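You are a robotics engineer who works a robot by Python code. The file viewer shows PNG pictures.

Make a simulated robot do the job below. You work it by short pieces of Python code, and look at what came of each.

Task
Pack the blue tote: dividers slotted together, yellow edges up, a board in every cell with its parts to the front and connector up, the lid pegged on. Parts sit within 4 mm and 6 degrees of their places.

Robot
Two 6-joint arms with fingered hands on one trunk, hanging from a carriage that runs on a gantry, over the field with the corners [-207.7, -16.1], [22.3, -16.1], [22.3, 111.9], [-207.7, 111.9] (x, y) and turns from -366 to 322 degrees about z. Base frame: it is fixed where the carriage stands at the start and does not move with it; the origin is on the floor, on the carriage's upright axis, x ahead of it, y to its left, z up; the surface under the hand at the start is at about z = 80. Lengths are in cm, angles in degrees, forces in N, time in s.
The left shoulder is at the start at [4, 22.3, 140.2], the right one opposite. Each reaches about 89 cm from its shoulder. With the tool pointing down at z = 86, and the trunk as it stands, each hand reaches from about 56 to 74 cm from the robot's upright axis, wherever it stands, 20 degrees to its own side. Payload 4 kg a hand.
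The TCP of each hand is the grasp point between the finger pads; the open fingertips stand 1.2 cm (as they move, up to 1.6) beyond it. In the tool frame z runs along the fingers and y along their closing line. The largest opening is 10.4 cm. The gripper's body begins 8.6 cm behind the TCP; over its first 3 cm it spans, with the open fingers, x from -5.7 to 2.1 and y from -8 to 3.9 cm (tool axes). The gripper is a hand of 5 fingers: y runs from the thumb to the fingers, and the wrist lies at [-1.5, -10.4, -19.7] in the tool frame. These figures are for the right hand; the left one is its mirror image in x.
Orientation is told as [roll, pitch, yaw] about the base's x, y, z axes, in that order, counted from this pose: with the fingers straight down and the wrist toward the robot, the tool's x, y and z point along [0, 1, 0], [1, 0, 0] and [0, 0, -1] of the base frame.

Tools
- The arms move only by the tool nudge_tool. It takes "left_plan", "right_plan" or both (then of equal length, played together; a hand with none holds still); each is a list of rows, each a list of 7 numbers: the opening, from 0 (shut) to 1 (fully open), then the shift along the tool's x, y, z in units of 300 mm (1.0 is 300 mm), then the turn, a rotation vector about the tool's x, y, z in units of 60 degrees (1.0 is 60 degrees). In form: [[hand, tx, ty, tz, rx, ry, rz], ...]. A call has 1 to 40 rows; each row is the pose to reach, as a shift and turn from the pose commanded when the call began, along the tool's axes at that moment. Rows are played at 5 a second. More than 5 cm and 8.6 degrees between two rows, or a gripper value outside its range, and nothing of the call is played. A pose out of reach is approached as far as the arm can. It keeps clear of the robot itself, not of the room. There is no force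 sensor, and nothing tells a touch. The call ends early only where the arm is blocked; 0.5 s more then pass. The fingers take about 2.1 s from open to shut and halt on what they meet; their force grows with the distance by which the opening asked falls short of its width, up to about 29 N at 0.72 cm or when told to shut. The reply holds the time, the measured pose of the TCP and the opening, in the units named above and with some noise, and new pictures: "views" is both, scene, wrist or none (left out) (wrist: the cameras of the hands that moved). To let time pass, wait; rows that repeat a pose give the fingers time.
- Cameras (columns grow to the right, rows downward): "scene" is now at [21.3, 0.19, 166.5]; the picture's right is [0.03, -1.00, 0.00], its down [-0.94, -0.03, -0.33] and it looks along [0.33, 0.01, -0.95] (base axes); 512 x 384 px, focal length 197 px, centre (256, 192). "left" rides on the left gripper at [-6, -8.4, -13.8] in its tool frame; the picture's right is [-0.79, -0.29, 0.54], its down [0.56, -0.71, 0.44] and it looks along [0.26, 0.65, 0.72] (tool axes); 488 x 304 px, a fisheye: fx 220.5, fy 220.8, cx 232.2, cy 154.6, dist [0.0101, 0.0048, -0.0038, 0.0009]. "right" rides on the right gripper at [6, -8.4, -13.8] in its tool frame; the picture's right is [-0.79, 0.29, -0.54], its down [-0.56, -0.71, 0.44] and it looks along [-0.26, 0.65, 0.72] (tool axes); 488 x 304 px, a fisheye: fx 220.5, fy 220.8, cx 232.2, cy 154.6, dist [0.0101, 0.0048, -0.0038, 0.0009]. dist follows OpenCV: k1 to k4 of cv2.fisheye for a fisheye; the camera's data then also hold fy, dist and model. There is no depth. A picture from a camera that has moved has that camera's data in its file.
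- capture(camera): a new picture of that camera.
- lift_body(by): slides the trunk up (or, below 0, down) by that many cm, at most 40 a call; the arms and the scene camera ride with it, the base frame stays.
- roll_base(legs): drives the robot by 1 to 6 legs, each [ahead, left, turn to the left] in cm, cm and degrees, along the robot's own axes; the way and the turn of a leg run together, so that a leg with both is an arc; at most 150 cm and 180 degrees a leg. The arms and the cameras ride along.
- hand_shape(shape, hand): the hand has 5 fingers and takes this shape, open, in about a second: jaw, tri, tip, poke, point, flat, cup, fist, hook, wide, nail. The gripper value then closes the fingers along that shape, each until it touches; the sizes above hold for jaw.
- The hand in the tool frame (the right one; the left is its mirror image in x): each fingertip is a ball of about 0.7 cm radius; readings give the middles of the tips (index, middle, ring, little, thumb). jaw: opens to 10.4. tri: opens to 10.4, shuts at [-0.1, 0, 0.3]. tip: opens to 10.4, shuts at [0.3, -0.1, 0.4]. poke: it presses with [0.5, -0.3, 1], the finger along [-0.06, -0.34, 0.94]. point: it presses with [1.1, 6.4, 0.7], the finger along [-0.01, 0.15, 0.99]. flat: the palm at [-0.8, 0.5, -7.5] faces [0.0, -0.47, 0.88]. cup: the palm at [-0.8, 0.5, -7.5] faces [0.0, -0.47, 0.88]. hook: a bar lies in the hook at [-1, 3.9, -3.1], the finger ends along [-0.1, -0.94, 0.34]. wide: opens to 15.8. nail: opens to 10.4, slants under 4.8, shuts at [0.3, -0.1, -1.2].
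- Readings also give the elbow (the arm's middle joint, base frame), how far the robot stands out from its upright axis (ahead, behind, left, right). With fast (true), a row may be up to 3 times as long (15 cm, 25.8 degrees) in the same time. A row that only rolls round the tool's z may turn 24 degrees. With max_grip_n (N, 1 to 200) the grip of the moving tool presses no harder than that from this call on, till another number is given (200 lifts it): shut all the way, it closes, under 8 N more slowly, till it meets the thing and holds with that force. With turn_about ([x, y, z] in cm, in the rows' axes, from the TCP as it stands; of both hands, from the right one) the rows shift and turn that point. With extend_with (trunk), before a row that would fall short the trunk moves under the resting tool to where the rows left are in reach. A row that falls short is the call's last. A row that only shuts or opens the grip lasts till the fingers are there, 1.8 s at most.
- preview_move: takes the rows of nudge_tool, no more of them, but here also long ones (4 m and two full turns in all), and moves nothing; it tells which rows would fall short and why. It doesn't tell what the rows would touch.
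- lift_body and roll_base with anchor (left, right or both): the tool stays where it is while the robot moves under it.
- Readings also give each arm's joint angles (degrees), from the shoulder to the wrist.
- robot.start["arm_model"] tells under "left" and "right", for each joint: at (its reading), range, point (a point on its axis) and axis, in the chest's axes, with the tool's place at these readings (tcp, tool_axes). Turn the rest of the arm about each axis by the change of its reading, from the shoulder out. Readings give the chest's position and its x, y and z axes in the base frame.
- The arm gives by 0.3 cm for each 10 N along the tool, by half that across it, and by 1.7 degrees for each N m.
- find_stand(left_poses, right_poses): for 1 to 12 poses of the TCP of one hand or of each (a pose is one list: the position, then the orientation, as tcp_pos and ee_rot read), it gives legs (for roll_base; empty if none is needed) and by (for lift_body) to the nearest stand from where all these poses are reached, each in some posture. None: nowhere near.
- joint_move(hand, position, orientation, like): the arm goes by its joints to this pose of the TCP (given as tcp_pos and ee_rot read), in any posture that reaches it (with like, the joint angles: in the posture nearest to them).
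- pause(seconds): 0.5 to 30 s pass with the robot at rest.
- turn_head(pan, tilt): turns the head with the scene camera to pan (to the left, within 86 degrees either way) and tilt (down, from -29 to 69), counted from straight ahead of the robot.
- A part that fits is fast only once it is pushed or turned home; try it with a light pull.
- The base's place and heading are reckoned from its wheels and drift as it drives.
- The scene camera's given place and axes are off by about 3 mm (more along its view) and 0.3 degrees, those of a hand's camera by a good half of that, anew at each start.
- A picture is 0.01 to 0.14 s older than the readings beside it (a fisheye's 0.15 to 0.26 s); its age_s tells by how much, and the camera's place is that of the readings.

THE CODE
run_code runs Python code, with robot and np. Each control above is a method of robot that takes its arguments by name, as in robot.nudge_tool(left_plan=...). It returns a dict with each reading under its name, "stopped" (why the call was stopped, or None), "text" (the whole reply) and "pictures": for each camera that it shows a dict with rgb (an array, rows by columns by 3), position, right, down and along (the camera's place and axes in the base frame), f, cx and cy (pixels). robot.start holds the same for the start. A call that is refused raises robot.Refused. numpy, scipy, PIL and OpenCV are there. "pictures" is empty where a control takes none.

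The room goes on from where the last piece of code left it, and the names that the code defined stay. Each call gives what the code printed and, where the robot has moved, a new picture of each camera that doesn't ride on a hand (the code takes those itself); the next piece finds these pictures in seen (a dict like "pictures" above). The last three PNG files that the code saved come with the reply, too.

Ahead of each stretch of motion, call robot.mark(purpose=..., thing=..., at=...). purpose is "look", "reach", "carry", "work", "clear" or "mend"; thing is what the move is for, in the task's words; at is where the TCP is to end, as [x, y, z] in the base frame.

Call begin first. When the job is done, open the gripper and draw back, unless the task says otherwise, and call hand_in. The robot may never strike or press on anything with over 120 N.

Request:
begin()

```text
The code runs in /workdir/runs/start0.
time: 0.0
left_tcp_pos: [59.33, 42.54, 107.32]
left_ee_rot: [0.0, 0.0, 0.0]
left_finger_gap: 10.41
left_shape: jaw
left_fingertips: [[-1.17, 5.81, 0.34], [0.98, 5.84, 0.38], [3.09, 6.0, -0.06], [5.52, 5.54, -1.8], [0.01, -5.93, 0.19]]
left_joint angles: [26.4, 25.8, 0.0, 93.9, 25.6, -82.9, 1.7]
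left_elbow: [20.48, 37.16, 113.83]
right_tcp_pos: [54.05, -31.67, 104.93]
right_ee_rot: [-0.1, -0.1, 0.0]
right_finger_gap: 10.38
right_shape: jaw
right_fingertips: [[1.02, 5.8, 0.21], [-1.03, 5.81, 0.39], [-3.11, 5.95, 0.02], [-5.5, 5.59, -1.77], [-0.07, -5.89, 0.2]]
right_joint angles: [16.7, 9.7, 0.0, 109.9, 9.1, -89.3, 3.3]
right_elbow: [16.59, -28.2, 108.43]
trunk travel left (down, up): [-57.5, 22.5]
robot x, y, heading: [0.28, 0.39, 0.1]
stands out: [66.8, 9.4, 48.7, 37.8]
chest position: [-0.07, -0.08, 140.07]
chest axes: [[1.0, 0.0, 0.0], [0.0, 1.0, 0.0], [0.0, 0.0, 1.0]]
head pan, tilt: [2.0, 70.9]
at 0 s; pictures: scene
```

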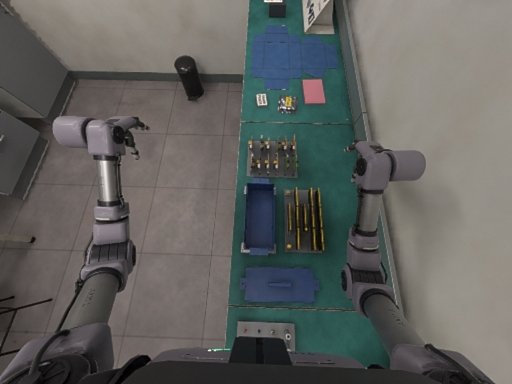

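```python
import numpy as np, cv2
from PIL import Image
s=robot.start
print(s.keys())
for k,v in s.items():
    if k not in('pictures','text'): print(k, v)
p=s['pictures']['scene']
print({k:v for k,v in p.items() if k!='rgb'})
im=Image.fromarray(p['rgb'])
im.save('s0.png')
im.crop((210,110,360,330)).resize((900,1320),Image.LANCZOS).save('s0c.png')
```

```text
dict_keys(['stopped', 'text', 'time', 'left_tcp_pos', 'left_ee_rot', 'left_finger_gap', 'left_shape', 'left_fingertips', 'left_joint angles', 'left_elbow', 'right_tcp_pos', 'right_ee_rot', 'right_finger_gap', 'right_shape', 'right_fingertips', 'right_joint angles', 'right_elbow', 'trunk travel left (down, up)', 'robot x, y, heading', 'stands out', 'chest position', 'chest axes', 'head pan, tilt', 'pictures', 'arm_model'])
stopped None
time 0.0
left_tcp_pos [59.33, 42.54, 107.32]
left_ee_rot [0.0, 0.0, 0.0]
left_finger_gap 10.41
left_shape jaw
left_fingertips [[-1.17, 5.81, 0.34], [0.98, 5.84, 0.38], [3.09, 6.0, -0.06], [5.52, 5.54, -1.8], [0.01, -5.93, 0.19]]
left_joint angles [26.4, 25.8, 0.0, 93.9, 25.6, -82.9, 1.7]
left_elbow [20.48, 37.16, 113.83]
right_tcp_pos [54.05, -31.67, 104.93]
right_ee_rot [-0.1, -0.1, 0.0]
right_finger_gap 10.38
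right_shape jaw
right_fingertips [[1.02, 5.8, 0.21], [-1.03, 5.81, 0.39], [-3.11, 5.95, 0.02], [-5.5, 5.59, -1.77], [-0.07, -5.89, 0.2]]
right_joint angles [16.7, 9.7, 0.0, 109.9, 9.1, -89.3, 3.3]
right_elbow [16.59, -28.2, 108.43]
trunk travel left (down, up) [-57.5, 22.5]
robot x, y, heading [0.28, 0.39, 0.1]
stands out [66.8, 9.4, 48.7, 37.8]
chest position [-0.07, -0.08, 140.07]
chest axes [[1.0, 0.0, 0.0], [0.0, 1.0, 0.0], [0.0, 0.0, 1.0]]
head pan, tilt [2.0, 70.9]
arm_model {'left': {'at': [26.44, 25.83, 0.0, 93.85, 25.57, -82.92, 1.69], 'range': [[-66.0, 170.0], [-23.0, 147.0], [0.0, 0.0], [2.0, 144.0], [-164.0, 164.0], [-115.0, 115.0], [-172.0, 172.0]], 'point': [[4.0, 15.24, 0.0], [4.0, 22.3, 0.0], [8.14, 26.8, -8.32], [20.5, 37.3, -26.38], [30.46, 38.32, -23.8], [48.8, 43.96, -13.22], [52.11, 43.96, -17.61]], 'axis': [[0.0, -1.0, 0.0], [0.8954, 0.0, 0.4453], [0.0, 0.0, 0.0], [0.194, -0.9001, -0.3902], [-0.8664, 0.0293, -0.4985], [-0.0235, -0.9996, -0.0178], [-0.6018, -0.0001, 0.7986]], 'slides': [False, False, False, False, False, False, False], 'tcp': [59.25, 42.46, -32.94], 'tool_axes': [[-0.0001, 1.0, 0.0001], [1.0, 0.0001, 0.0], [0.0, 0.0001, -1.0]]}, 'right': {'at': [16.66, 9.67, 0.0, 109.91, 9.06, -89.31, 3.27], 'range': [[-66.0, 170.0], [-23.0, 147.0], [0.0, 0.0], [2.0, 144.0], [-164.0, 164.0], [-115.0, 115.0], [-172.0, 172.0]], 'point': [[4.0, -15.23, 0.0], [4.0, -22.3, 0.0], [6.92, -24.03, -9.75], [16.63, -28.08, -31.63], [26.37, -27.99, -28.18], [43.55, -33.04, -15.54], [46.86, -33.04, -19.94]], 'axis': [[0.0, -1.0, 0.0], [-0.958, 0.0, -0.2867], [0.0, 0.0, 0.0], [-0.0482, -0.9858, 0.161], [0.8045, 0.0572, 0.5912], [0.0456, -0.9984, 0.0346], [0.6019, -0.0001, -0.7986]], 'slides': [False, False, False, False, False, False, False], 'tcp': [54.0, -31.54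, -35.27], 'tool_axes': [[-0.0001, 1.0, -0.0002], [1.0, 0.0001, 0.0001], [0.0001, -0.0002, -1.0]]}}
{'position': array([ 21.3 ,   0.19, 166.5 ]), 'right': array([ 0.0345, -0.9994,  0.    ]), 'down': array([-0.9446, -0.0326, -0.3267]), 'along': array([ 0.3265,  0.0113, -0.9451]), 'f': 197.4, 'cx': 256.0, 'cy': 192.0, 'age_s': 0.035}
at 0 s; pictures: s0.png, s0c.png
```

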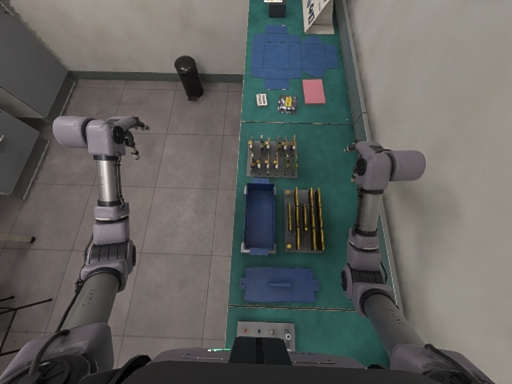

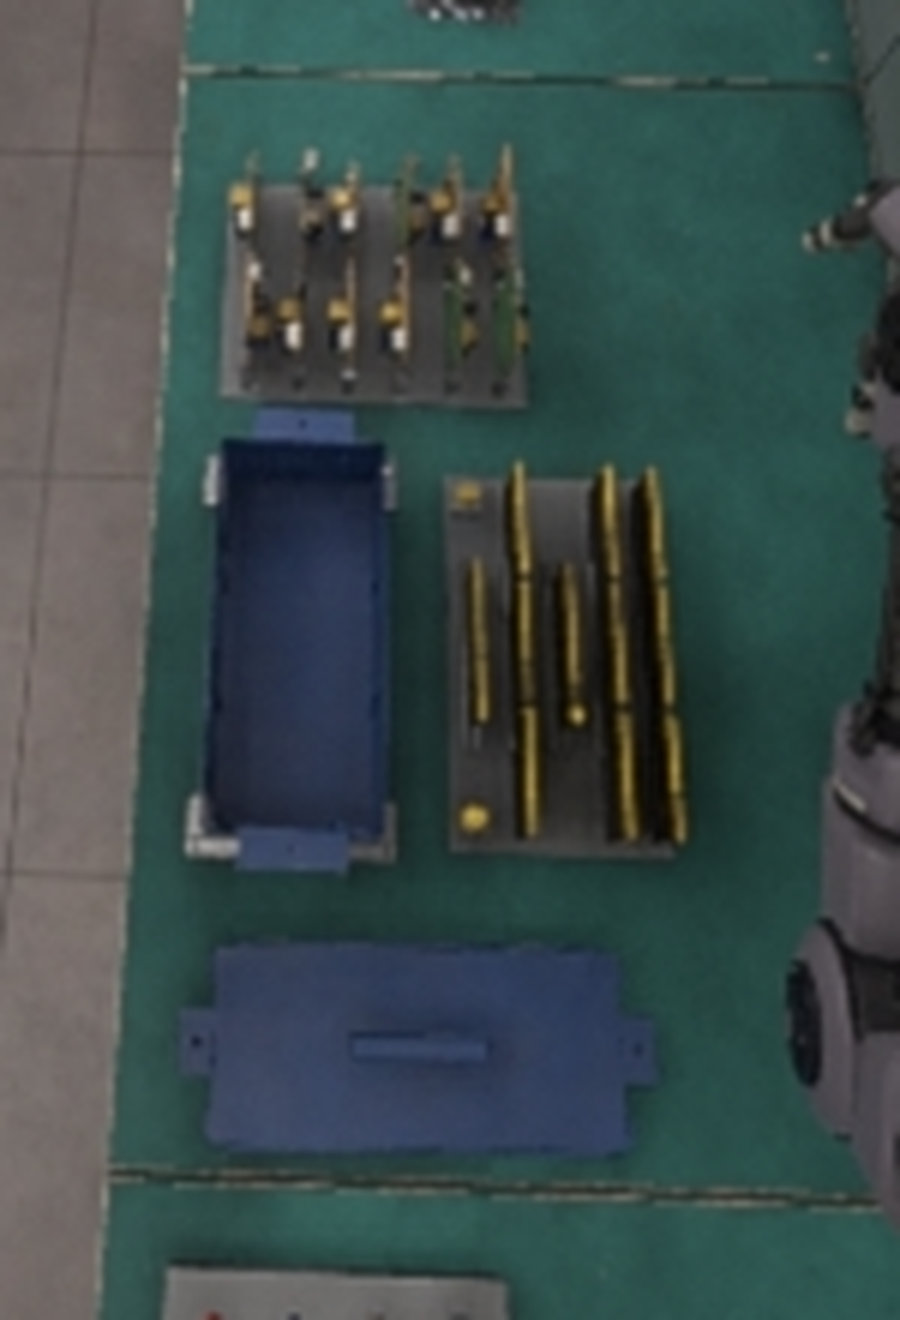

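```python
import numpy as np, cv2, json, pickle
from PIL import Image, ImageDraw
from scipy.spatial.transform import Rotation as Rot
np.set_printoptions(precision=2,suppress=True,linewidth=160)
def ray(p,u,v):
    if 'dist' in p and p.get('model','').startswith('fish'):
        K=np.array([[p['f'],0,p['cx']],[0,p.get('fy',p['f']),p['cy']],[0,0,1.]])
        xy=cv2.fisheye.undistortPoints(np.array([[[u,v]]],float),K,np.array(p['dist'],float))[0,0]
    else:
        xy=((u-p['cx'])/p['f'],(v-p['cy'])/p['f'])
    d=xy[0]*np.array(p['right'])+xy[1]*np.array(p['down'])+np.array(p['along'])
    return np.array(p['position'],float),d/np.linalg.norm(d)
def onz(p,u,v,z):
    o,d=ray(p,u,v); return o+d*(z-o[2])/d[2]
def cap(cam,n=1):
    ims=[]
    for i in range(n):
        r=robot.capture(camera=cam); p=r['pictures'][cam]; ims.append(p['rgb'].astype(float))
    p=dict(p); p['rgb']=np.clip(np.mean(ims,0),0,255).round().astype(np.uint8); p['fl']=np.mean(ims,0)
    return p
for c in ['left','right']:
    q=cap(c); print({k:v for k,v in q.items() if k not in('rgb','fl')})
    Image.fromarray(q['rgb']).resize((976,608),Image.LANCZOS).save(c+'.png')
P0=cap('scene',8)
Image.fromarray(P0['rgb']).crop((230,120,340,320)).resize((880,1600),Image.BICUBIC).save('s0c.png')
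for n,(u,v) in dict(tote_fl=(210+215/6,110+460/6),tote_br=(210+390/6,110+858/6),tote_bl=(210+190/6,110+855/6),
   rackD1=(210+445/6,110+478/6),rackD2=(210+675/6,110+856/6),rackB1=(210+230/6,110+185/6),rackB2=(210+527/6,110+405/6),
   lid1=(210+215/6,110+945/6),lid2=(210+633/6,110+1153/6),edge=(210+140/6,110+700/6),wall=(352,123)).items():
    print(n,onz(P0,u,v,80))
```

```text
{'position': array([ 50.87,  36.49, 121.17]), 'right': array([-0.29, -0.79, -0.54]), 'down': array([-0.71,  0.56, -0.43]), 'along': array([ 0.65,  0.26, -0.72]), 'f': 220.5, 'cx': 232.2, 'cy': 154.6, 'fy': 220.8, 'dist': array([ 0.01,  0.  , -0.  ,  0.  ]), 'model': 'fisheye', 'age_s': 0.235}
{'position': array([ 45.54, -25.66, 118.68]), 'right': array([ 0.29, -0.79,  0.54]), 'down': array([-0.71, -0.56, -0.44]), 'along': array([ 0.65, -0.26, -0.72]), 'f': 220.5, 'cx': 232.2, 'cy': 154.6, 'fy': 220.8, 'dist': array([ 0.01,  0.  , -0.  ,  0.  ]), 'model': 'fisheye', 'age_s': 0.235}
tote_fl [53.66  6.07 80.  ]
tote_br [24.44 -7.66 80.  ]
tote_bl [24.15  6.3  80.  ]
rackD1 [ 52.78 -11.84  80.  ]
rackD2 [ 25.26 -27.56  80.  ]
rackB1 [78.6   6.08 80.  ]
rackB2 [ 59.16 -18.41  80.  ]
lid1 [18.34  4.26 80.  ]
lid2 [  6.7  -23.45  80.  ]
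edge [34.82 10.57 80.  ]
wall [ 91.41 -48.04  80.  ]
at 0 s; pictures: left.png, right.png, s0c.png
```

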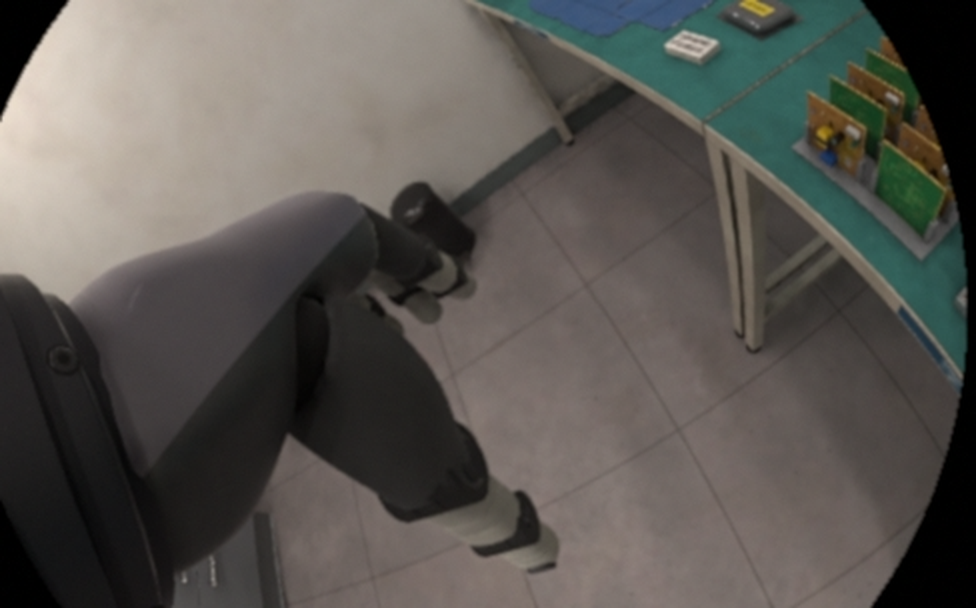

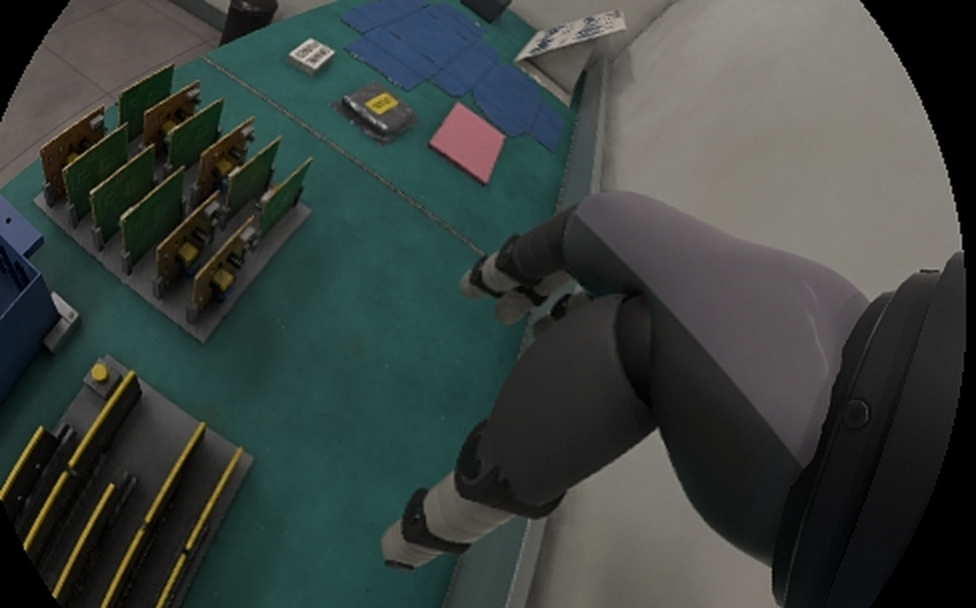

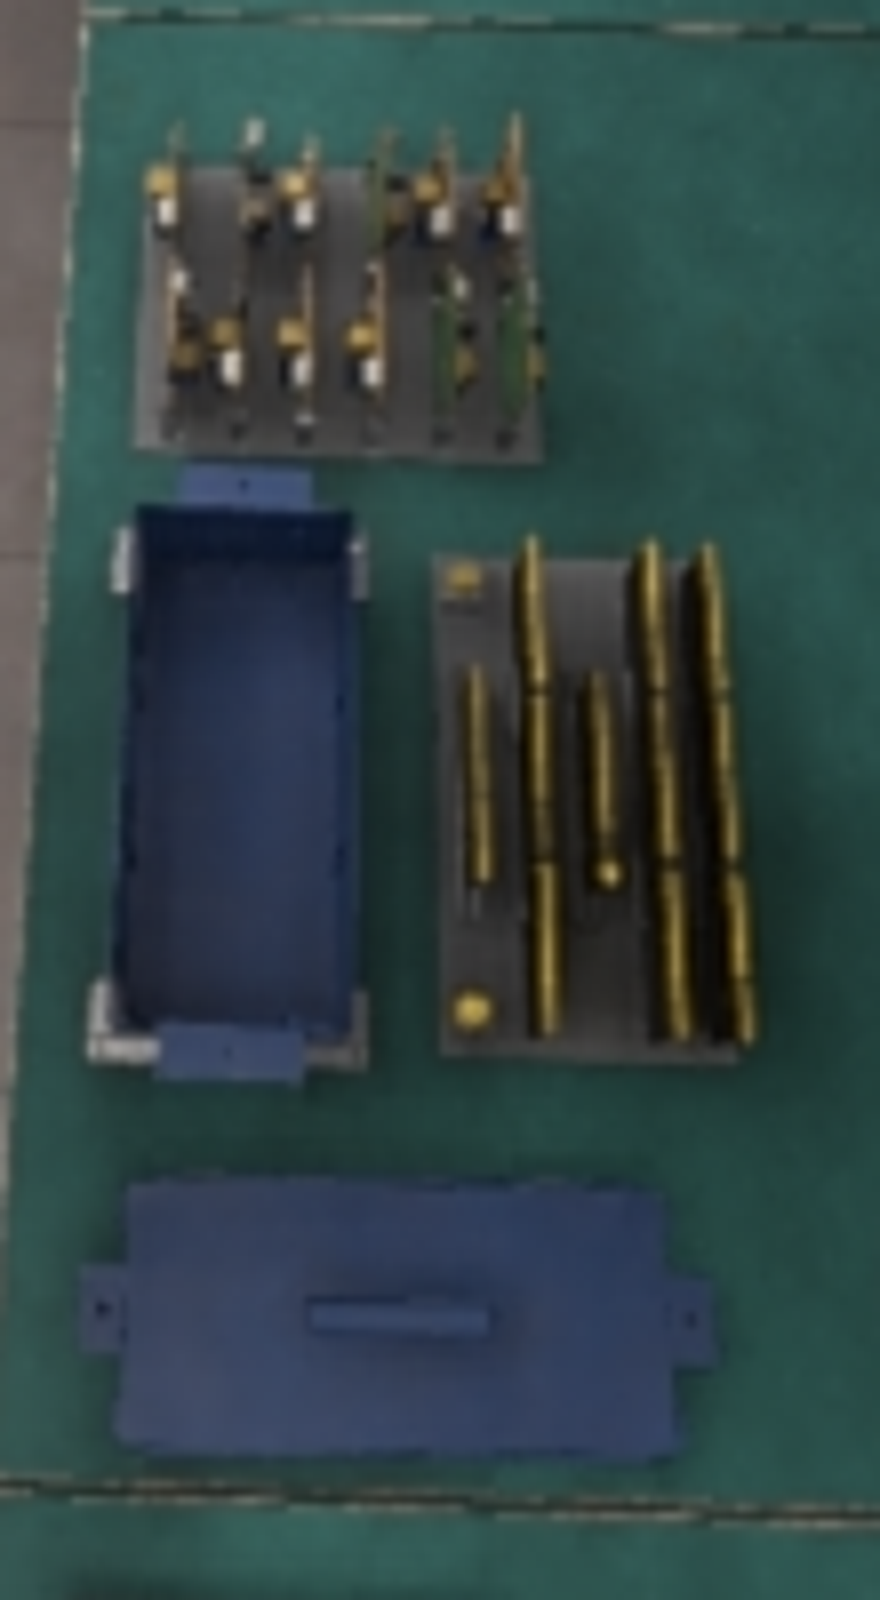

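```python
AM=robot.start['arm_model']
R0=np.array([[0,1,0],[1,0,0],[0,0,-1.]]).T  # columns: tool axes in base
def Rrpy(r,p,y): return Rot.from_euler('xyz',[r,p,y],degrees=True).as_matrix()@R0
def rpy_of(R): return Rot.from_matrix(R@R0.T).as_euler('xyz',degrees=True)
def rod(a,t):
    a=np.array(a,float); K=np.array([[0,-a[2],a[1]],[a[2],0,-a[0]],[-a[1],a[0],0]])
    return np.eye(3)+np.sin(t)*K+(1-np.cos(t))*K@K
IDX=[0,1,3,4,5,6]
def fk(h,q,full=False):
    m=AM[h]; R=np.eye(3); t=np.zeros(3); pts=[];axs=[]
    for i in range(7):
        a=np.array(m['axis'][i]); c=np.array(m['point'][i])
        pts.append(R@c+t); axs.append(R@a)
        if i==2: continue
        Ri=rod(a/np.linalg.norm(a),np.radians(q[i]-m['at'][i]))
        t=t+R@(c-Ri@c); R=R@Ri
    p=R@np.array(m['tcp'])+t; Rt=R@np.array(m['tool_axes']).T
    if full: return p,Rt,np.array(pts),np.array(axs)
    return p,Rt
def ik(h,p,R,q0,it=60):
    q=np.array(q0,float); rg=np.array(AM[h]['range'])
    for k in range(it):
        pp,RR,pts,axs=fk(h,q,True)
        e=np.r_[p-pp,20*Rot.from_matrix(R@RR.T).as_rotvec()]
        if np.linalg.norm(e)<0.02: break
        J=np.array([np.r_[np.cross(axs[i],pp-pts[i]),20*axs[i]] for i in IDX]).T
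        dq=np.degrees(J.T@np.linalg.solve(J@J.T+0.5*np.eye(6),e))
        dq*=min(1,20/np.abs(dq).max())
        q[IDX]+=dq; q=np.clip(q,rg[:,0],rg[:,1])
    return q,np.linalg.norm(e)
def margin(h,q):
    rg=np.array(AM[h]['range']); return np.minimum(q-rg[:,0],rg[:,1]-q)[IDX].min()
# map in chest frame for right arm: for each yaw, dz
def reachmap(h,yaw,dz,xs,ys):
    M=np.full((len(xs),len(ys)),-1.)
    for i,x in enumerate(xs):
        for j,y in enumerate(ys):
            q=np.array(AM[h]['at'])
            for yy in np.linspace(0,yaw,4):
                q,e=ik(h,np.array([x,y,dz]),Rrpy(0,0,yy),q,25)
            if e<0.1: M[i,j]=margin(h,q)
    return M
xs=np.arange(10,80,10); ys=np.arange(20,-70,-10)
for dz in(-52,-40):
  for yaw in(-90,0,90,135):
    print('dz',dz,'yaw',yaw,'cols y',ys); 
    M=reachmap('right',yaw,dz,xs,ys)
    for x,row in zip(xs,M): print(x,' '.join('%3d'%v if v>=0 else '  .' for v in row))
```

```text
dz -52 yaw -90 cols y [ 20  10   0 -10 -20 -30 -40 -50 -60]
10   .   .   .   .   .   0  13   5   .
20   .   .   .   .   .   3  25  26  18
30   .   .   .   .   .   7  22  25  34
40   .   .   .   .   .  11  23  26  34
50   .   .   .   .   2  13  25  32  43
60   .   .   .   .   7  15  25   3   .
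70   .   .   .   .   .   .   .   .   .
dz -52 yaw 0 cols y [ 20  10   0 -10 -20 -30 -40 -50 -60]
10   .   .   .   .   .   .   .   .   .
20   .   .   .   .   .  14   4   .   .
30   .   .   .   .   2  19  25  19  18
40   .   .   .   .   7  29  35  45  51
50   .   .   .   .  11  27  43  56  60
60   .   .   .   3  14  26  38  47   .
70   .   .   .   8  16  25   .   .   .
dz -52 yaw 90 cols y [ 20  10   0 -10 -20 -30 -40 -50 -60]
10   .   .   .   .   6   5   .   .  15
20   .   .   6   0  13  18   .   .  29
30   .   .   .   6  15  28  36  32  19
40   .   .   .  10  13  18  20  17   .
50   .   .   2  14  17  17  17   .   .
60   .   .   .  16  15   .   .   .   .
70   .   .   .   .   .   .   .   .   .
dz -52 yaw 135 cols y [ 20  10   0 -10 -20 -30 -40 -50 -60]
10   .   .   .   .   .  13   .   .  27
20   .   .   .   .   .   .   .   .   .
30   .   .   .   .   .   .   .   0   1
40   .   .   .   .   .   .   .   .   .
50   .   .   3   6   2   3   .   .   .
60   .   .   .   .   .   .   .   .   .
70   .   .   .   .   .   .   .   .   .
dz -40 yaw -90 cols y [ 20  10   0 -10 -20 -30 -40 -50 -60]
10   .   .   .   .   .   .   .   .   .
20   .   .   .   .   .   .   4   .   .
30   .   .   .   .   .   1   2   9   .
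40   .   .   .   .   .   7   4   6  16
50   .   .   .   .   .  10  10  14  22
60   .   .   .   .   4  14  20  27  28
70   .   .   .   .   .   .   .   .   .
dz -40 yaw 0 cols y [ 20  10   0 -10 -20 -30 -40 -50 -60]
10   .   .   .   .   .   .   .   .   .
20   .   .   .   .   .   .   .   .   .
30   .   .   .   .   .   .   .   .   .
40   .   .   .   .   .  12  17   .   .
50   .   .   .   .   7  29  34  43  58
60   .   .   .   .  12  27  41  47  51
70   .   .   .   5  15  26  36  23   .
dz -40 yaw 90 cols y [ 20  10   0 -10 -20 -30 -40 -50 -60]
10   .   .   .   .   .   .   .   .   .
20   .   .   .   .   .   .   .   .   .
30   .   .   .   .   4   .  25   .  28
40   .   .   6   .   .  12  19   .   4
50   .   .   .   1   1   4   5   4   .
60   .   .   5  13  10  10   .   .   .
70   .   .   .   .   .   .   .   .   .
dz -40 yaw 135 cols y [ 20  10   0 -10 -20 -30 -40 -50 -60]
10   .   .   .   .   .   .   .   .   .
20   .   .   .   .   .   .   .   .   .
30   .   .   .   .   .   .   .   3   .
40   .   .   .   .   .   .   .   .   .
50   .   .   .   .   .   .   .   .   .
60   .   .   .   .   .   .   .   .   .
70   .   .   .   .   .   .   .   .   .
at 0 s; pictures: none, as the robot has not moved
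```

```python
PR0=cap('right',8); PL0=cap('left',8)
def show(p,box,sc,name,gain=1.0,gamma=1.0):
    a=p['fl'] if 'fl' in p else p['rgb'].astype(float)
    x0,y0,x1,y1=box
    a=a[y0:y1,x0:x1]
    a=cv2.resize(a,None,fx=sc,fy=sc,interpolation=cv2.INTER_CUBIC)
    a=255*np.clip(a*gain/255,0,1)**gamma
    im=Image.fromarray(a.astype(np.uint8)); d=ImageDraw.Draw(im)
    st=10 if sc>=5 else 20
    for x in range((x0+st-1)//st*st,x1,st):
        X=(x-x0+.5)*sc; d.line([X,0,X,6],fill=(255,255,0)); d.text((X+2,6),str(x),fill=(255,255,0))
    for y in range((y0+st-1)//st*st,y1,st):
        Y=(y-y0+.5)*sc; d.line([0,Y,6,Y],fill=(255,255,0)); d.text((8,Y-5),str(y),fill=(255,255,0))
    if name: im.save(name)
    return im
show(PR0,(0,20,170,180),7,'a.png',1.3,.8)
show(PR0,(0,160,140,304),8,'b.png',1.3,.7)
show(PL0,(380,10,488,140),8,'c.png',1.2,.9)
```

```text
at 0 s; pictures: a.png, b.png, c.png
```

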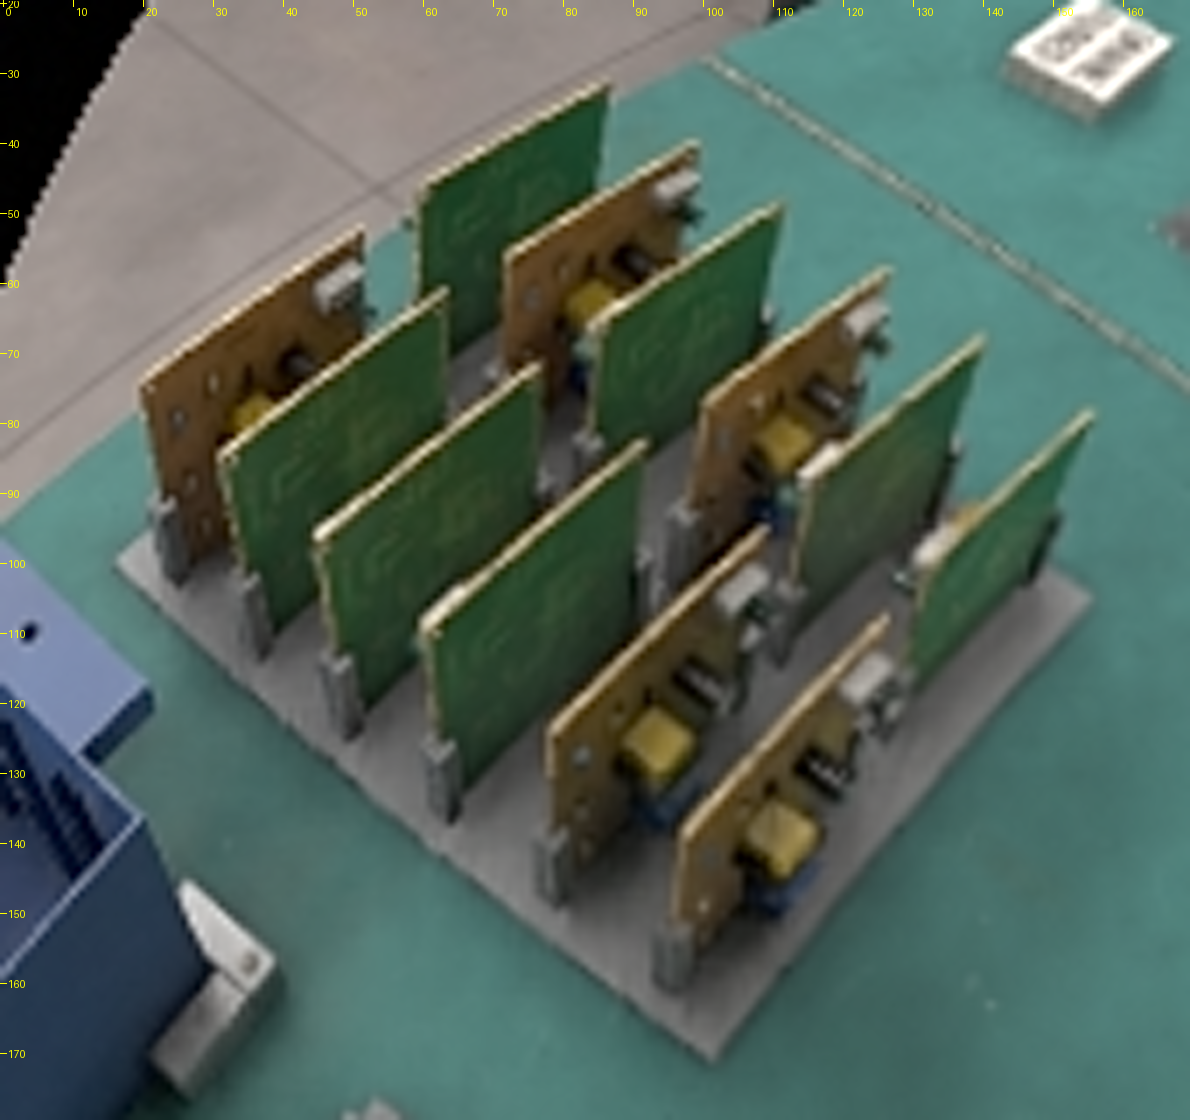

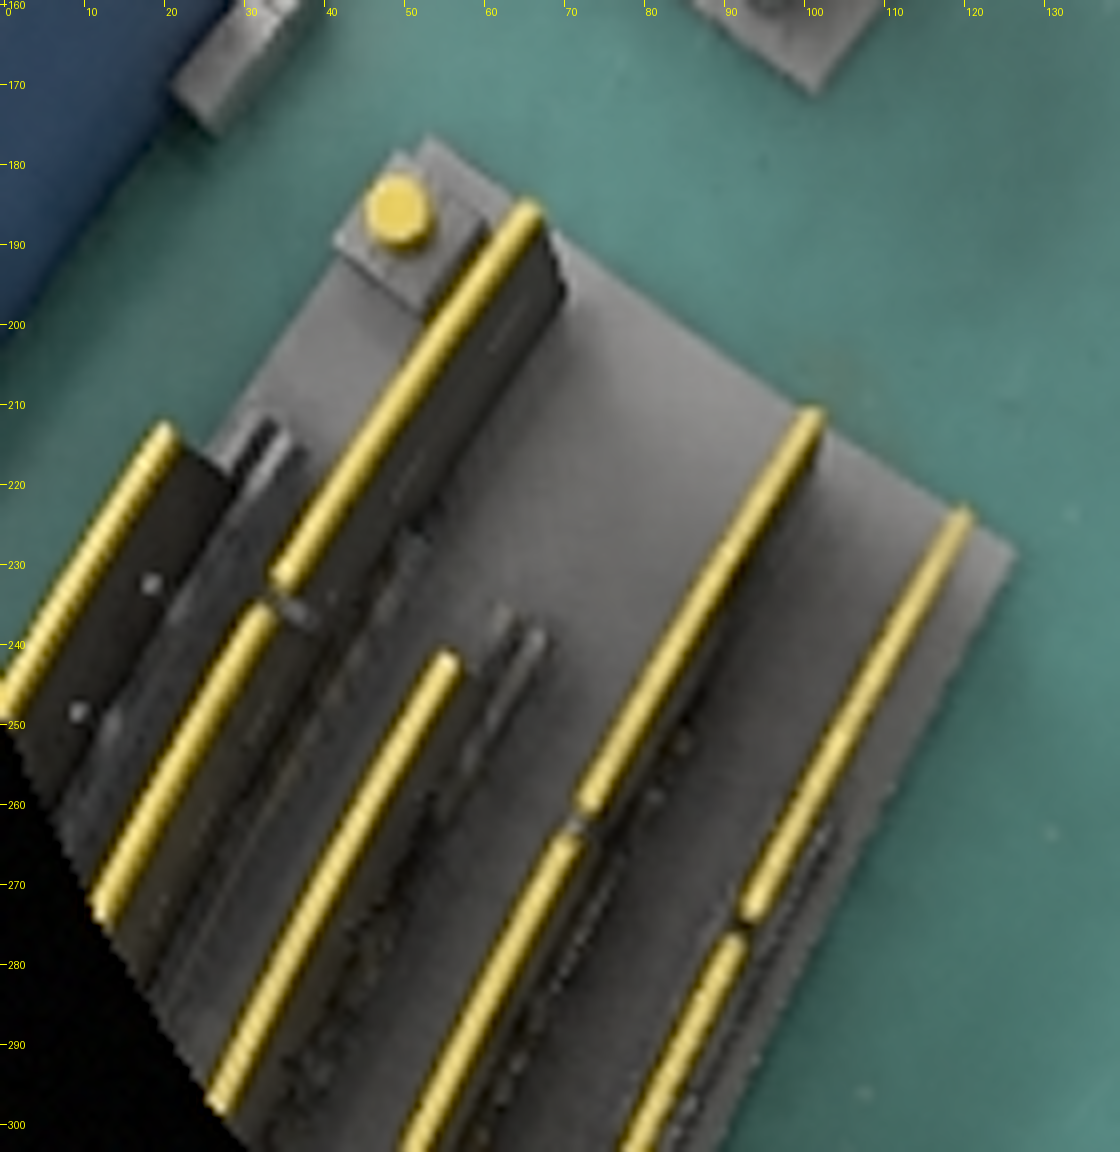

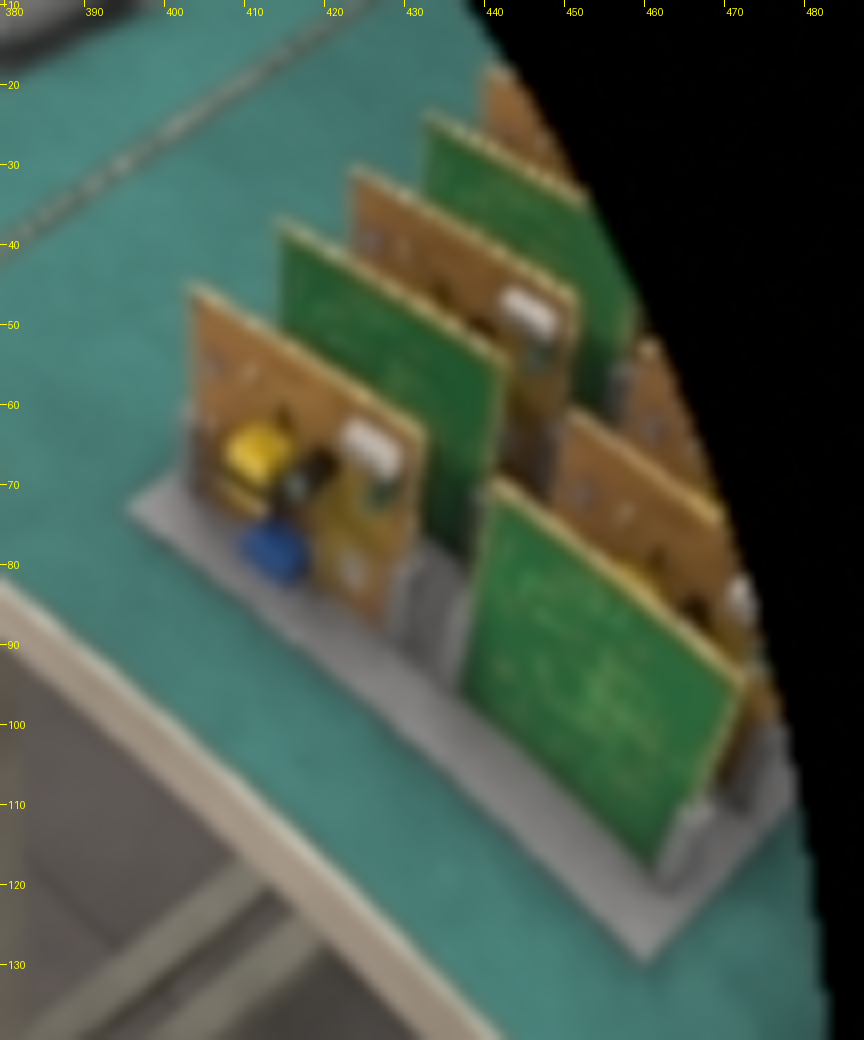

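```python
def tri(*obs):
    A=np.zeros((3,3));b=np.zeros(3);L=[]
    for p,u,v in obs:
        o,d=ray(p,u,v); M=np.eye(3)-np.outer(d,d); A+=M;b+=M@o;L.append((o,M))
    X=np.linalg.solve(A,b); return X,[round(float(np.linalg.norm(M@(X-o))),2) for o,M in L]
print(tri((PL0,403.5,45.3),(PR0,86.3,32)))
print(tri((PL0,432.3,63.8),(PR0,59.3,46.8)))
print(tri((PL0,441.5,69.8),(PR0,51.3,52.8)))
print(tri((PL0,472.5,94.5),(PR0,20,74.8)))
print('rack',tri((PL0,460,129.8),(PR0,16.3,100)))
def sc(x,y): return (P0,230+x/8-.5,120+y/8-.5)
print('rack',tri(sc(543,461),(PR0,101.3,171)))
print('div tip',tri(sc(531,540),(PR0,65.5,185.5)))
print('div tip',tri(sc(652,542),(PR0,101,211)))
print('div tip',tri(sc(707,546),(PR0,120,223.5)))
print('short tip',tri(sc(474,667),(PR0,20,213)))
print('short tip',tri(sc(595,673),(PR0,55,241.5)))
print('peg',tri(sc(464,577),(PR0,49,185.3)))
print('hole',tri(sc(243,486),(PR0,3.7,109.7)))
print('tote corner',tri(sc(352,512),(PR0,19.5,136.3)))
print(PR0['dist'].tolist(),PR0['right'].tolist())
```

```text
(array([77.7 ,  4.12, 88.12]), [0.09, 0.09])
(array([69.93,  4.08, 88.19]), [0.02, 0.02])
(array([67.69,  3.87, 88.13]), [0.02, 0.02])
(array([59.98,  3.8 , 88.14]), [0.06, 0.06])
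rack (array([58.93,  6.15, 80.34]), [0.13, 0.13])
rack (array([ 58.98, -18.06,  80.71]), [0.05, 0.05])
div tip (array([ 51.89, -16.08,  86.24]), [0.03, 0.03])
div tip (array([ 51.86, -22.52,  86.61]), [0.02, 0.02])
div tip (array([ 52.01, -25.72,  85.87]), [0.03, 0.03])
short tip (array([ 44.56, -12.85,  86.34]), [0.07, 0.07])
short tip (array([ 44.53, -19.23,  86.2 ]), [0.02, 0.02])
peg (array([ 50.81, -12.9 ,  83.03]), [0.01, 0.01])
hole (array([53.59, -0.35, 88.53]), [0.01, 0.01])
tote corner (array([52.39, -6.17, 88.4 ]), [0.03, 0.03])
[0.0101, 0.0048, -0.0038, 0.0009] [0.2877, -0.7876, 0.5448]
at 0 s; pictures: none, as the robot has not moved
```

```python
def rodb(a,t):
    a=np.array(a,float);a/=np.linalg.norm(a); K=np.array([[0,-a[2],a[1]],[a[2],0,-a[0]],[-a[1],a[0],0]])
    return np.eye(3)+np.sin(t)[:,None,None]*K+(1-np.cos(t))[:,None,None]*(K@K)
def fkb(h,Q):
    m=AM[h]; n=len(Q); R=np.tile(np.eye(3),(n,1,1)); t=np.zeros((n,3)); pts=[];axs=[]
    for i in IDX:
        a=np.array(m['axis'][i]); c=np.array(m['point'][i])
        pts.append(R@c+t); axs.append(R@a)
        Ri=rodb(a,np.radians(Q[:,i]-m['at'][i]))
        t=t+np.einsum('nij,nj->ni',R,c-Ri@c); R=R@Ri
    return R@np.array(m['tcp'])+t, R@np.array(m['tool_axes']).T, np.stack(pts,1), np.stack(axs,1)
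def ikb(h,P,R,Q,it=20):
    Q=Q.copy(); rg=np.array(AM[h]['range'])
    for k in range(it):
        pp,RR,pts,axs=fkb(h,Q)
        e=np.c_[P-pp,20*Rot.from_matrix(R@RR.transpose(0,2,1)).as_rotvec()]
        J=np.concatenate([np.cross(axs,pp[:,None]-pts),20*axs],2).transpose(0,2,1)
        dq=np.degrees(np.einsum('nji,nj->ni',J,np.linalg.solve(J@J.transpose(0,2,1)+0.5*np.eye(6),e[...,None])[...,0]))
        dq*=np.minimum(1,20/(np.abs(dq).max(1)+1e-9))[:,None]
        Q[:,IDX]+=dq; Q=np.clip(Q,rg[:,0],rg[:,1])
    sv=np.linalg.svd(J,compute_uv=False)[:,-1]
    mg=np.minimum(Q-rg[:,0],rg[:,1]-Q)[:,IDX].min(1)
    return Q,np.linalg.norm(e,axis=1),mg,sv
def evalstands(S,poses,h='right'):
    S=np.array(S,float); poses=np.array(poses,float)
    n,m=len(S),len(poses)
    d=poses[None,:,:3]-np.c_[S[:,0],S[:,1],S[:,3]][:,None]
    th=np.radians(S[:,2])[:,None]
    P=np.stack([d[...,0]*np.cos(th)+d[...,1]*np.sin(th),-d[...,0]*np.sin(th)+d[...,1]*np.cos(th),d[...,2]],-1).reshape(-1,3)
    yaw=(poses[None,:,3]-S[:,2][:,None]).reshape(-1)
    Q=np.tile(np.array(AM[h]['at']),(n*m,1))
    for f,it in((0,5),(.35,4),(.7,4),(1,12)):
        R=rodb([0,0,1],np.radians(yaw*f))@R0
        Q,e,mg,sv=ikb(h,P,R,Q,it)
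    return Q.reshape(n,m,7),e.reshape(n,m),mg.reshape(n,m),sv.reshape(n,m)
import time
def posesets(yp):
    L=[]
    for z in(87,97):
        for x,y in((30.7,-5),(30.7,4),(47.9,4),(47.9,-5)): L.append([x,y,z,yp])
        for x,y in((63.8,4),(63.8,-16),(73.8,4),(73.8,-16)): L.append([x,y,z,yp])
        for x,y in((63.8,4),(63.8,-16),(73.8,0),(73.8,-8)): L.append([x,y,z,-yp])
    L+=[[39,-26,85,yp],[39,-26,95,yp],[35,0,85,0],[35,0,96,0]]
    return L
S=[[x,y,hd,zc] for x in(5,10,16,22) for y in range(15,70,8) for hd in(-30,-15,0,15,30) for zc in(134,140,146,152)]
for yp in(-90,90):
    t=time.time(); Q,e,mg,sv=evalstands(S,posesets(yp))
    ok=(e<.1); score=np.where(ok,np.minimum(mg,sv*5),-e-1)
    o=np.argsort(-(score.min(1)+0.05*score.mean(1)))[:8]
    print(yp,time.time()-t)
    for i in o: print(S[i],ok[i].sum(),score[i].min().round(1),score[i].round(0))
```

```text
-90 5.3552796840667725
[22, 31, 0, 152] 23 -6.9 [21.  7.  8. 21. 12. 33. 13. -3. 32. -5. -4. -7. 14. -3.  2. 19.  8. 31. 12. 33. 19. 20. 23.  4. 37. 23. 16.  5.]
[22, 39, -15, 140] 20 -7.5 [25.  9.  5. 21.  6. 29.  7.  0. 11. -6. -4. -7.  6. -1. -3. 18.  2. 25.  5. 26. -2.  0. 13. -4. 47.  2. 18. -5.]
[16, 31, 0, 146] 22 -7.8 [20.  2.  7. 20. 12. 33.  0. -5. 26. -5. -5. -8. 16. -7.  1. 19.  9. 24. 12. 32. 13. 14. 16. -3. 40. 27. 20. 10.]
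[16, 23, 30, 152] 24 -8.4 [13.  1. 16. 27. 26. 37. 31. 32. 36. 16. 16. -4.  7. -8. 12. 15.  9. 21. 14. 24. 35. 24. 34. 27. 15. -5. 10. -5.]
[22, 31, 15, 152] 22 -8.7 [14.  8. 15. 29. 22. 43. 25. 30. 40. -2. 10. -5.  3. -1. 12. 24. 18. 26. 20. 30. 41. 26. 31. 26. 21. -2. -6. -9.]
[16, 31, 15, 152] 23 -9.3 [21. 10. 18. 31. 24. 41. 12. -3. 32. -8. -6. -9. 12.  3. 16. 20. 19. 27. 25. 36. 34. 19. 22. -2. 29.  8.  6.  1.]
[10, 23, 30, 152] 22 -9.5 [18.  6. 20. 28. 29. 40. -5. -2. 31. -5. -6. -9. 15. -3. 11. 12. 11. 22. 21. 30. 39. 22. 24.  9. 22.  2. 11.  3.]
[16, 39, -15, 134] 16 -9.2 [19.  1.  2. 18.  5. 27.  7. -3.  9. -7. -6. -9. -7. -7. -4. 11.  2. 23.  5. 17. -4. -4. -4. -6. 35. 22. 14. -3.]
90 5.238031387329102
[16, 15, 15, 152] 24 -5.7 [21. 18. 27. 42. 30. 27. -2. -6.  9. 28. -2.  6. 10. 12. 25. 25. 27. 35. 30. 22.  5. 19. 15. 22. 32. 12.  6. -4.]
[22, 15, 15, 152] 26 -5.8 [13. 15. 24. 37. 29. 37. 31. 10.  6. 27. 14. 21.  1.  9. 19. 19. 27. 39. 28. 31.  1. 18. 12. 20. 23.  1. -3. -6.]
[10, 15, 15, 146] 22 -5.8 [23. 21. 30. 39. 32. 26. -3. -6. 10. 29. -3. -5.  4.  4. 20. 23. 21. 27. 27.  8.  7. 13. 16. 22. 31. -5.  5. -6.]
[22, 23, 0, 152] 25 -6.9 [24. 25. 27. 35. 26. 14. -2. -7.  4. 25.  6. 16. 11. 12. 19. 29. 18. 21. 23.  4. -2. 25.  8. 16. 30. 31. 16.  7.]
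[16, 23, 0, 140] 22 -6.7 [14. 11. 15. 24. 17. 18. 20. -5.  1. 25.  9. 17. -5. -7.  3. 18.  4.  9. 12. 12. -4. 13.  7. 16. 29. -4. 11. -5.]
[22, 23, 0, 146] 25 -7.5 [16. 20. 24. 32. 23. 24. 25. -4.  1. 25.  9. 16.  1.  0. 12. 18.  9. 18. 14. 15. -6. 19.  6. 15. 33. -8. 12.  3.]
[10, 23, 0, 140] 20 -7.4 [19. 16. 14. 19. 22. -1. -4. -7.  4. 24. -3. -2.  3. -2.  2. 14.  8.  9. 10. -6.  1. 17.  9. 17. 32. -2. 12.  0.]
[5, 15, 15, 140] 19 -7.8 [15. 15. 25. 33. 28. 23. -3. -8. 11. 24. -4. -3. -2. -3. 14. 23. 15. 19. 19. -4.  8.  8. 18. 21. 26. -6.  3. -7.]
at 0 s; pictures: none, as the robot has not moved
```

```python
xs=np.arange(5,70,5); ys=np.arange(0,-66,-5)
for zc in(146,152,158):
  print('==== chest',zc,' cols y',ys)
  out=[]
  for yaw in(-90,90,0):
    poses=[[x,y,z,yaw] for z in (86,97) for x in xs for y in ys]
    Q,e,mg,sv=evalstands([[0,0,0,zc]],poses)
    s=np.where(e<.1,np.minimum(mg,sv*5),-1).reshape(2,len(xs),len(ys)).min(0)
    out.append(s)
  for i,x in enumerate(xs):
    print('%2d'%x,' | '.join(''.join('%3d'%v if v>=0 else '  .' for v in s[i]) for s in out))
```

```text
==== chest 146  cols y [  0  -5 -10 -15 -20 -25 -30 -35 -40 -45 -50 -55 -60 -65]
 5   .  .  .  .  .  .  .  3  1  .  .  .  .  . |   .  .  .  .  .  .  .  .  .  .  .  .  .  . |   .  .  .  .  .  .  .  .  .  .  .  .  .  .
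10   .  .  .  .  .  .  . 13 11  6  .  .  .  . |   .  .  .  1  0  2  .  .  .  .  .  .  .  . |   .  .  .  .  .  .  .  .  .  .  .  .  .  .
15   .  .  .  .  .  .  . 14 15 16 10  .  .  . |   .  .  .  4  3  5  9  .  .  .  .  .  7  . |   .  .  .  .  .  5  2  .  .  .  .  .  .  .
20   .  .  .  .  .  .  1 15 19 20 21 15  .  . |   .  .  .  8  8  9 13  . 14  0  8  9 16  . |   .  .  .  .  .  6  8  6  .  .  .  .  .  .
25   .  .  .  .  .  .  3 16 19 19 21 25  .  . |   .  .  1  6 13 15 18 23  .  . 23  .  2  . |   .  .  .  .  .  9 10 14  9  .  .  .  .  .
30   .  .  .  .  .  .  6 16 18 17 20 24  . 29 |   .  .  4  6 11 20 25 30 29  .  .  .  .  . |   .  .  .  .  . 13 14 16 21 12  .  .  .  2
35   .  .  .  .  .  .  8 17 17 17 20 23 29 35 |   .  .  5  6 10 15 21 25 27 27 21  .  .  . |   .  .  .  .  2 16 19 21 24 29 20 14 11 12
40   .  .  .  .  .  2 10 18 18 19 21 24 29 35 |   .  0  7  7  9 12 16 18 19 19  .  .  .  . |   .  .  .  .  5 17 26 27 30 34 29 25 22 17
45   .  .  .  .  .  5 11 19 20 21 23 27 31 14 |   .  4 10  9 10 11 13 14 15  .  .  .  .  . |   .  .  .  .  8 18 27 34 37 35 31 26 21  .
50   .  .  .  .  1  7 13 19 23 24 27 22  .  . |   1  7 13 13 12 13 13  4  .  .  .  .  .  . |   .  .  .  1 10 19 26 33 38 35 30 24  6  .
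55   .  .  .  .  4  9 14 19 20 13  .  .  .  . |   .  .  6  6  .  .  .  .  .  .  .  .  .  . |   .  .  .  4 12 19 26 32 36 32 24  0  .  .
60   .  .  .  .  .  .  .  .  .  .  .  .  .  . |   .  .  .  .  .  .  .  .  .  .  .  .  .  . |   .  .  1  7 13 20 26 31 29 17  .  .  .  .
65   .  .  .  .  .  .  .  .  .  .  .  .  .  . |   .  .  .  .  .  .  .  .  .  .  .  .  .  . |   .  .  3  9 15 20 17  0  .  .  .  .  .  .
==== chest 152  cols y [  0  -5 -10 -15 -20 -25 -30 -35 -40 -45 -50 -55 -60 -65]
 5   .  .  .  .  .  .  4  7  6  4  1  .  .  . |   .  .  . 11  9  6  2  1  .  .  .  5  .  . |   .  .  .  .  .  .  .  .  .  .  .  .  .  .
10   .  .  .  .  .  .  4 16 15 13 10  6  2  0 |   .  .  0 12 12 14 11  6  8  7 10 16  .  . |   .  .  .  .  1  1  0  .  .  .  .  .  .  .
15   .  .  .  .  .  .  4 16 24 22 19 16 13 11 |   .  .  1 15 15 16 19 18 20 20 23 20  .  . |   .  .  .  .  1  9  8  5  1  .  .  .  .  .
20   .  .  .  .  .  .  5 16 26 31 29 27 25 24 |   .  .  3 17 19 20 23 28 28 27 28 14  .  . |   .  .  .  .  2 16 16 13 10  5  .  .  .  8
25   .  .  .  .  .  .  7 17 26 29 31 35 37 37 |   .  .  5 16 21 26 29 33 34 31 23  .  .  . |   .  .  .  .  3 17 22 22 20 17 12  7  6  6
30   .  .  .  .  .  0  8 17 26 28 30 34 39 38 |   .  .  7 15 18 23 28 32 34 27 12  .  .  . |   .  .  .  .  5 17 25 27 28 24 20 16 12 11
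35   .  .  .  .  .  2 10 18 25 27 30 33 38 27 |   .  1 10 15 17 20 23 25 26 16  .  .  .  . |   .  .  .  .  6 18 27 32 30 26 22 19 16  .
40   .  .  .  .  .  5 11 19 25 29 31 35 25  . |   .  4 11 16 17 18 20 21 13  .  .  .  .  . |   .  .  .  .  8 18 27 33 31 27 24 20 13  .
45   .  .  .  .  1  7 13 19 25 30 28 16  .  . |   0  6 13 18 18 18 17  .  .  .  .  .  .  . |   .  .  .  2 10 19 26 32 31 27 23 17  .  .
50   .  .  .  .  4  9 14 19 17  8  .  .  .  . |   .  .  2  2  .  .  .  .  .  .  .  .  .  . |   .  .  .  4 12 19 26 31 29 25 17  .  .  .
55   .  .  .  .  .  .  .  .  .  .  .  .  .  . |   .  .  .  .  .  .  .  .  .  .  .  .  .  . |   .  .  1  7 13 20 26 27 23 10  .  .  .  .
60   .  .  .  .  .  .  .  .  .  .  .  .  .  . |   .  .  .  .  .  .  .  .  .  .  .  .  .  . |   .  .  .  6 12 17 14  .  .  .  .  .  .  .
65   .  .  .  .  .  .  .  .  .  .  .  .  .  . |   .  .  .  .  .  .  .  .  .  .  .  .  .  . |   .  .  .  .  .  .  .  .  .  .  .  .  .  .
==== chest 158  cols y [  0  -5 -10 -15 -20 -25 -30 -35 -40 -45 -50 -55 -60 -65]
 5   .  .  .  .  .  0  9 13 12 12 11 10  .  . |   .  .  5 16 15 14 12 11 14 15 19  .  .  . |   .  .  .  .  .  0  0  .  .  .  .  0  6  .
10   .  .  .  .  .  0  8 18 20 19 18 17 17  . |   .  .  6 18 22 21 20 19 19 24 19  .  .  . |   .  .  .  .  .  0  6  6  .  .  .  . 10  .
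15   .  .  .  .  .  0  9 18 26 27 26 25 25 26 |   .  .  6 18 27 29 28 28 28 28 14  .  .  . |   .  .  .  .  0  8 11 11 11  2  .  5 13  .
20   .  .  .  .  .  1  9 18 26 32 34 34 32 26 |   .  .  8 18 27 33 36 37 33 23  .  .  .  . |   .  .  .  .  7 13 15 16 14 12  9  9  3  .
25   .  .  .  .  .  2 10 18 26 31 36 35 31 19 |   .  0  9 19 27 31 34 36 28 14  .  .  .  . |   .  .  .  .  8 17 19 19 17 15 12 11  8  .
30   .  .  .  .  .  4 11 18 25 31 35 32 24  . |   .  2 10 19 26 28 30 29 18  .  .  .  .  . |   .  .  .  .  9 18 21 21 20 17 15 12  .  .
35   .  .  .  .  0  6 12 19 25 30 31 22  .  . |   .  5 12 20 25 26 26 15  .  .  .  .  .  . |   .  .  .  1 10 19 23 23 21 19 16 11  .  .
40   .  .  .  .  2  7 13 19 25 23 14  .  .  . |   1  7 13 20 23 16  .  .  .  .  .  .  .  . |   .  .  .  3 11 19 23 23 21 19 14  .  .  .
45   .  .  .  .  .  .  2  3  .  .  .  .  .  . |   .  .  .  .  .  .  .  .  .  .  .  .  .  . |   .  .  .  5 12 19 21 21 20 15  .  .  .  .
50   .  .  .  .  .  .  .  .  .  .  .  .  .  . |   .  .  .  .  .  .  .  .  .  .  .  .  .  . |   .  .  2  7 11 15 18 17 10  .  .  .  .  .
55   .  .  .  .  .  .  .  .  .  .  .  .  .  . |   .  .  .  .  .  .  .  .  .  .  .  .  .  . |   .  .  .  .  .  .  .  .  .  .  .  .  .  .
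60   .  .  .  .  .  .  .  .  .  .  .  .  .  . |   .  .  .  .  .  .  .  .  .  .  .  .  .  . |   .  .  .  .  .  .  .  .  .  .  .  .  .  .
65   .  .  .  .  .  .  .  .  .  .  .  .  .  . |   .  .  .  .  .  .  .  .  .  .  .  .  .  . |   .  .  .  .  .  .  .  .  .  .  .  .  .  .
at 0 s; pictures: none, as the robot has not moved
```

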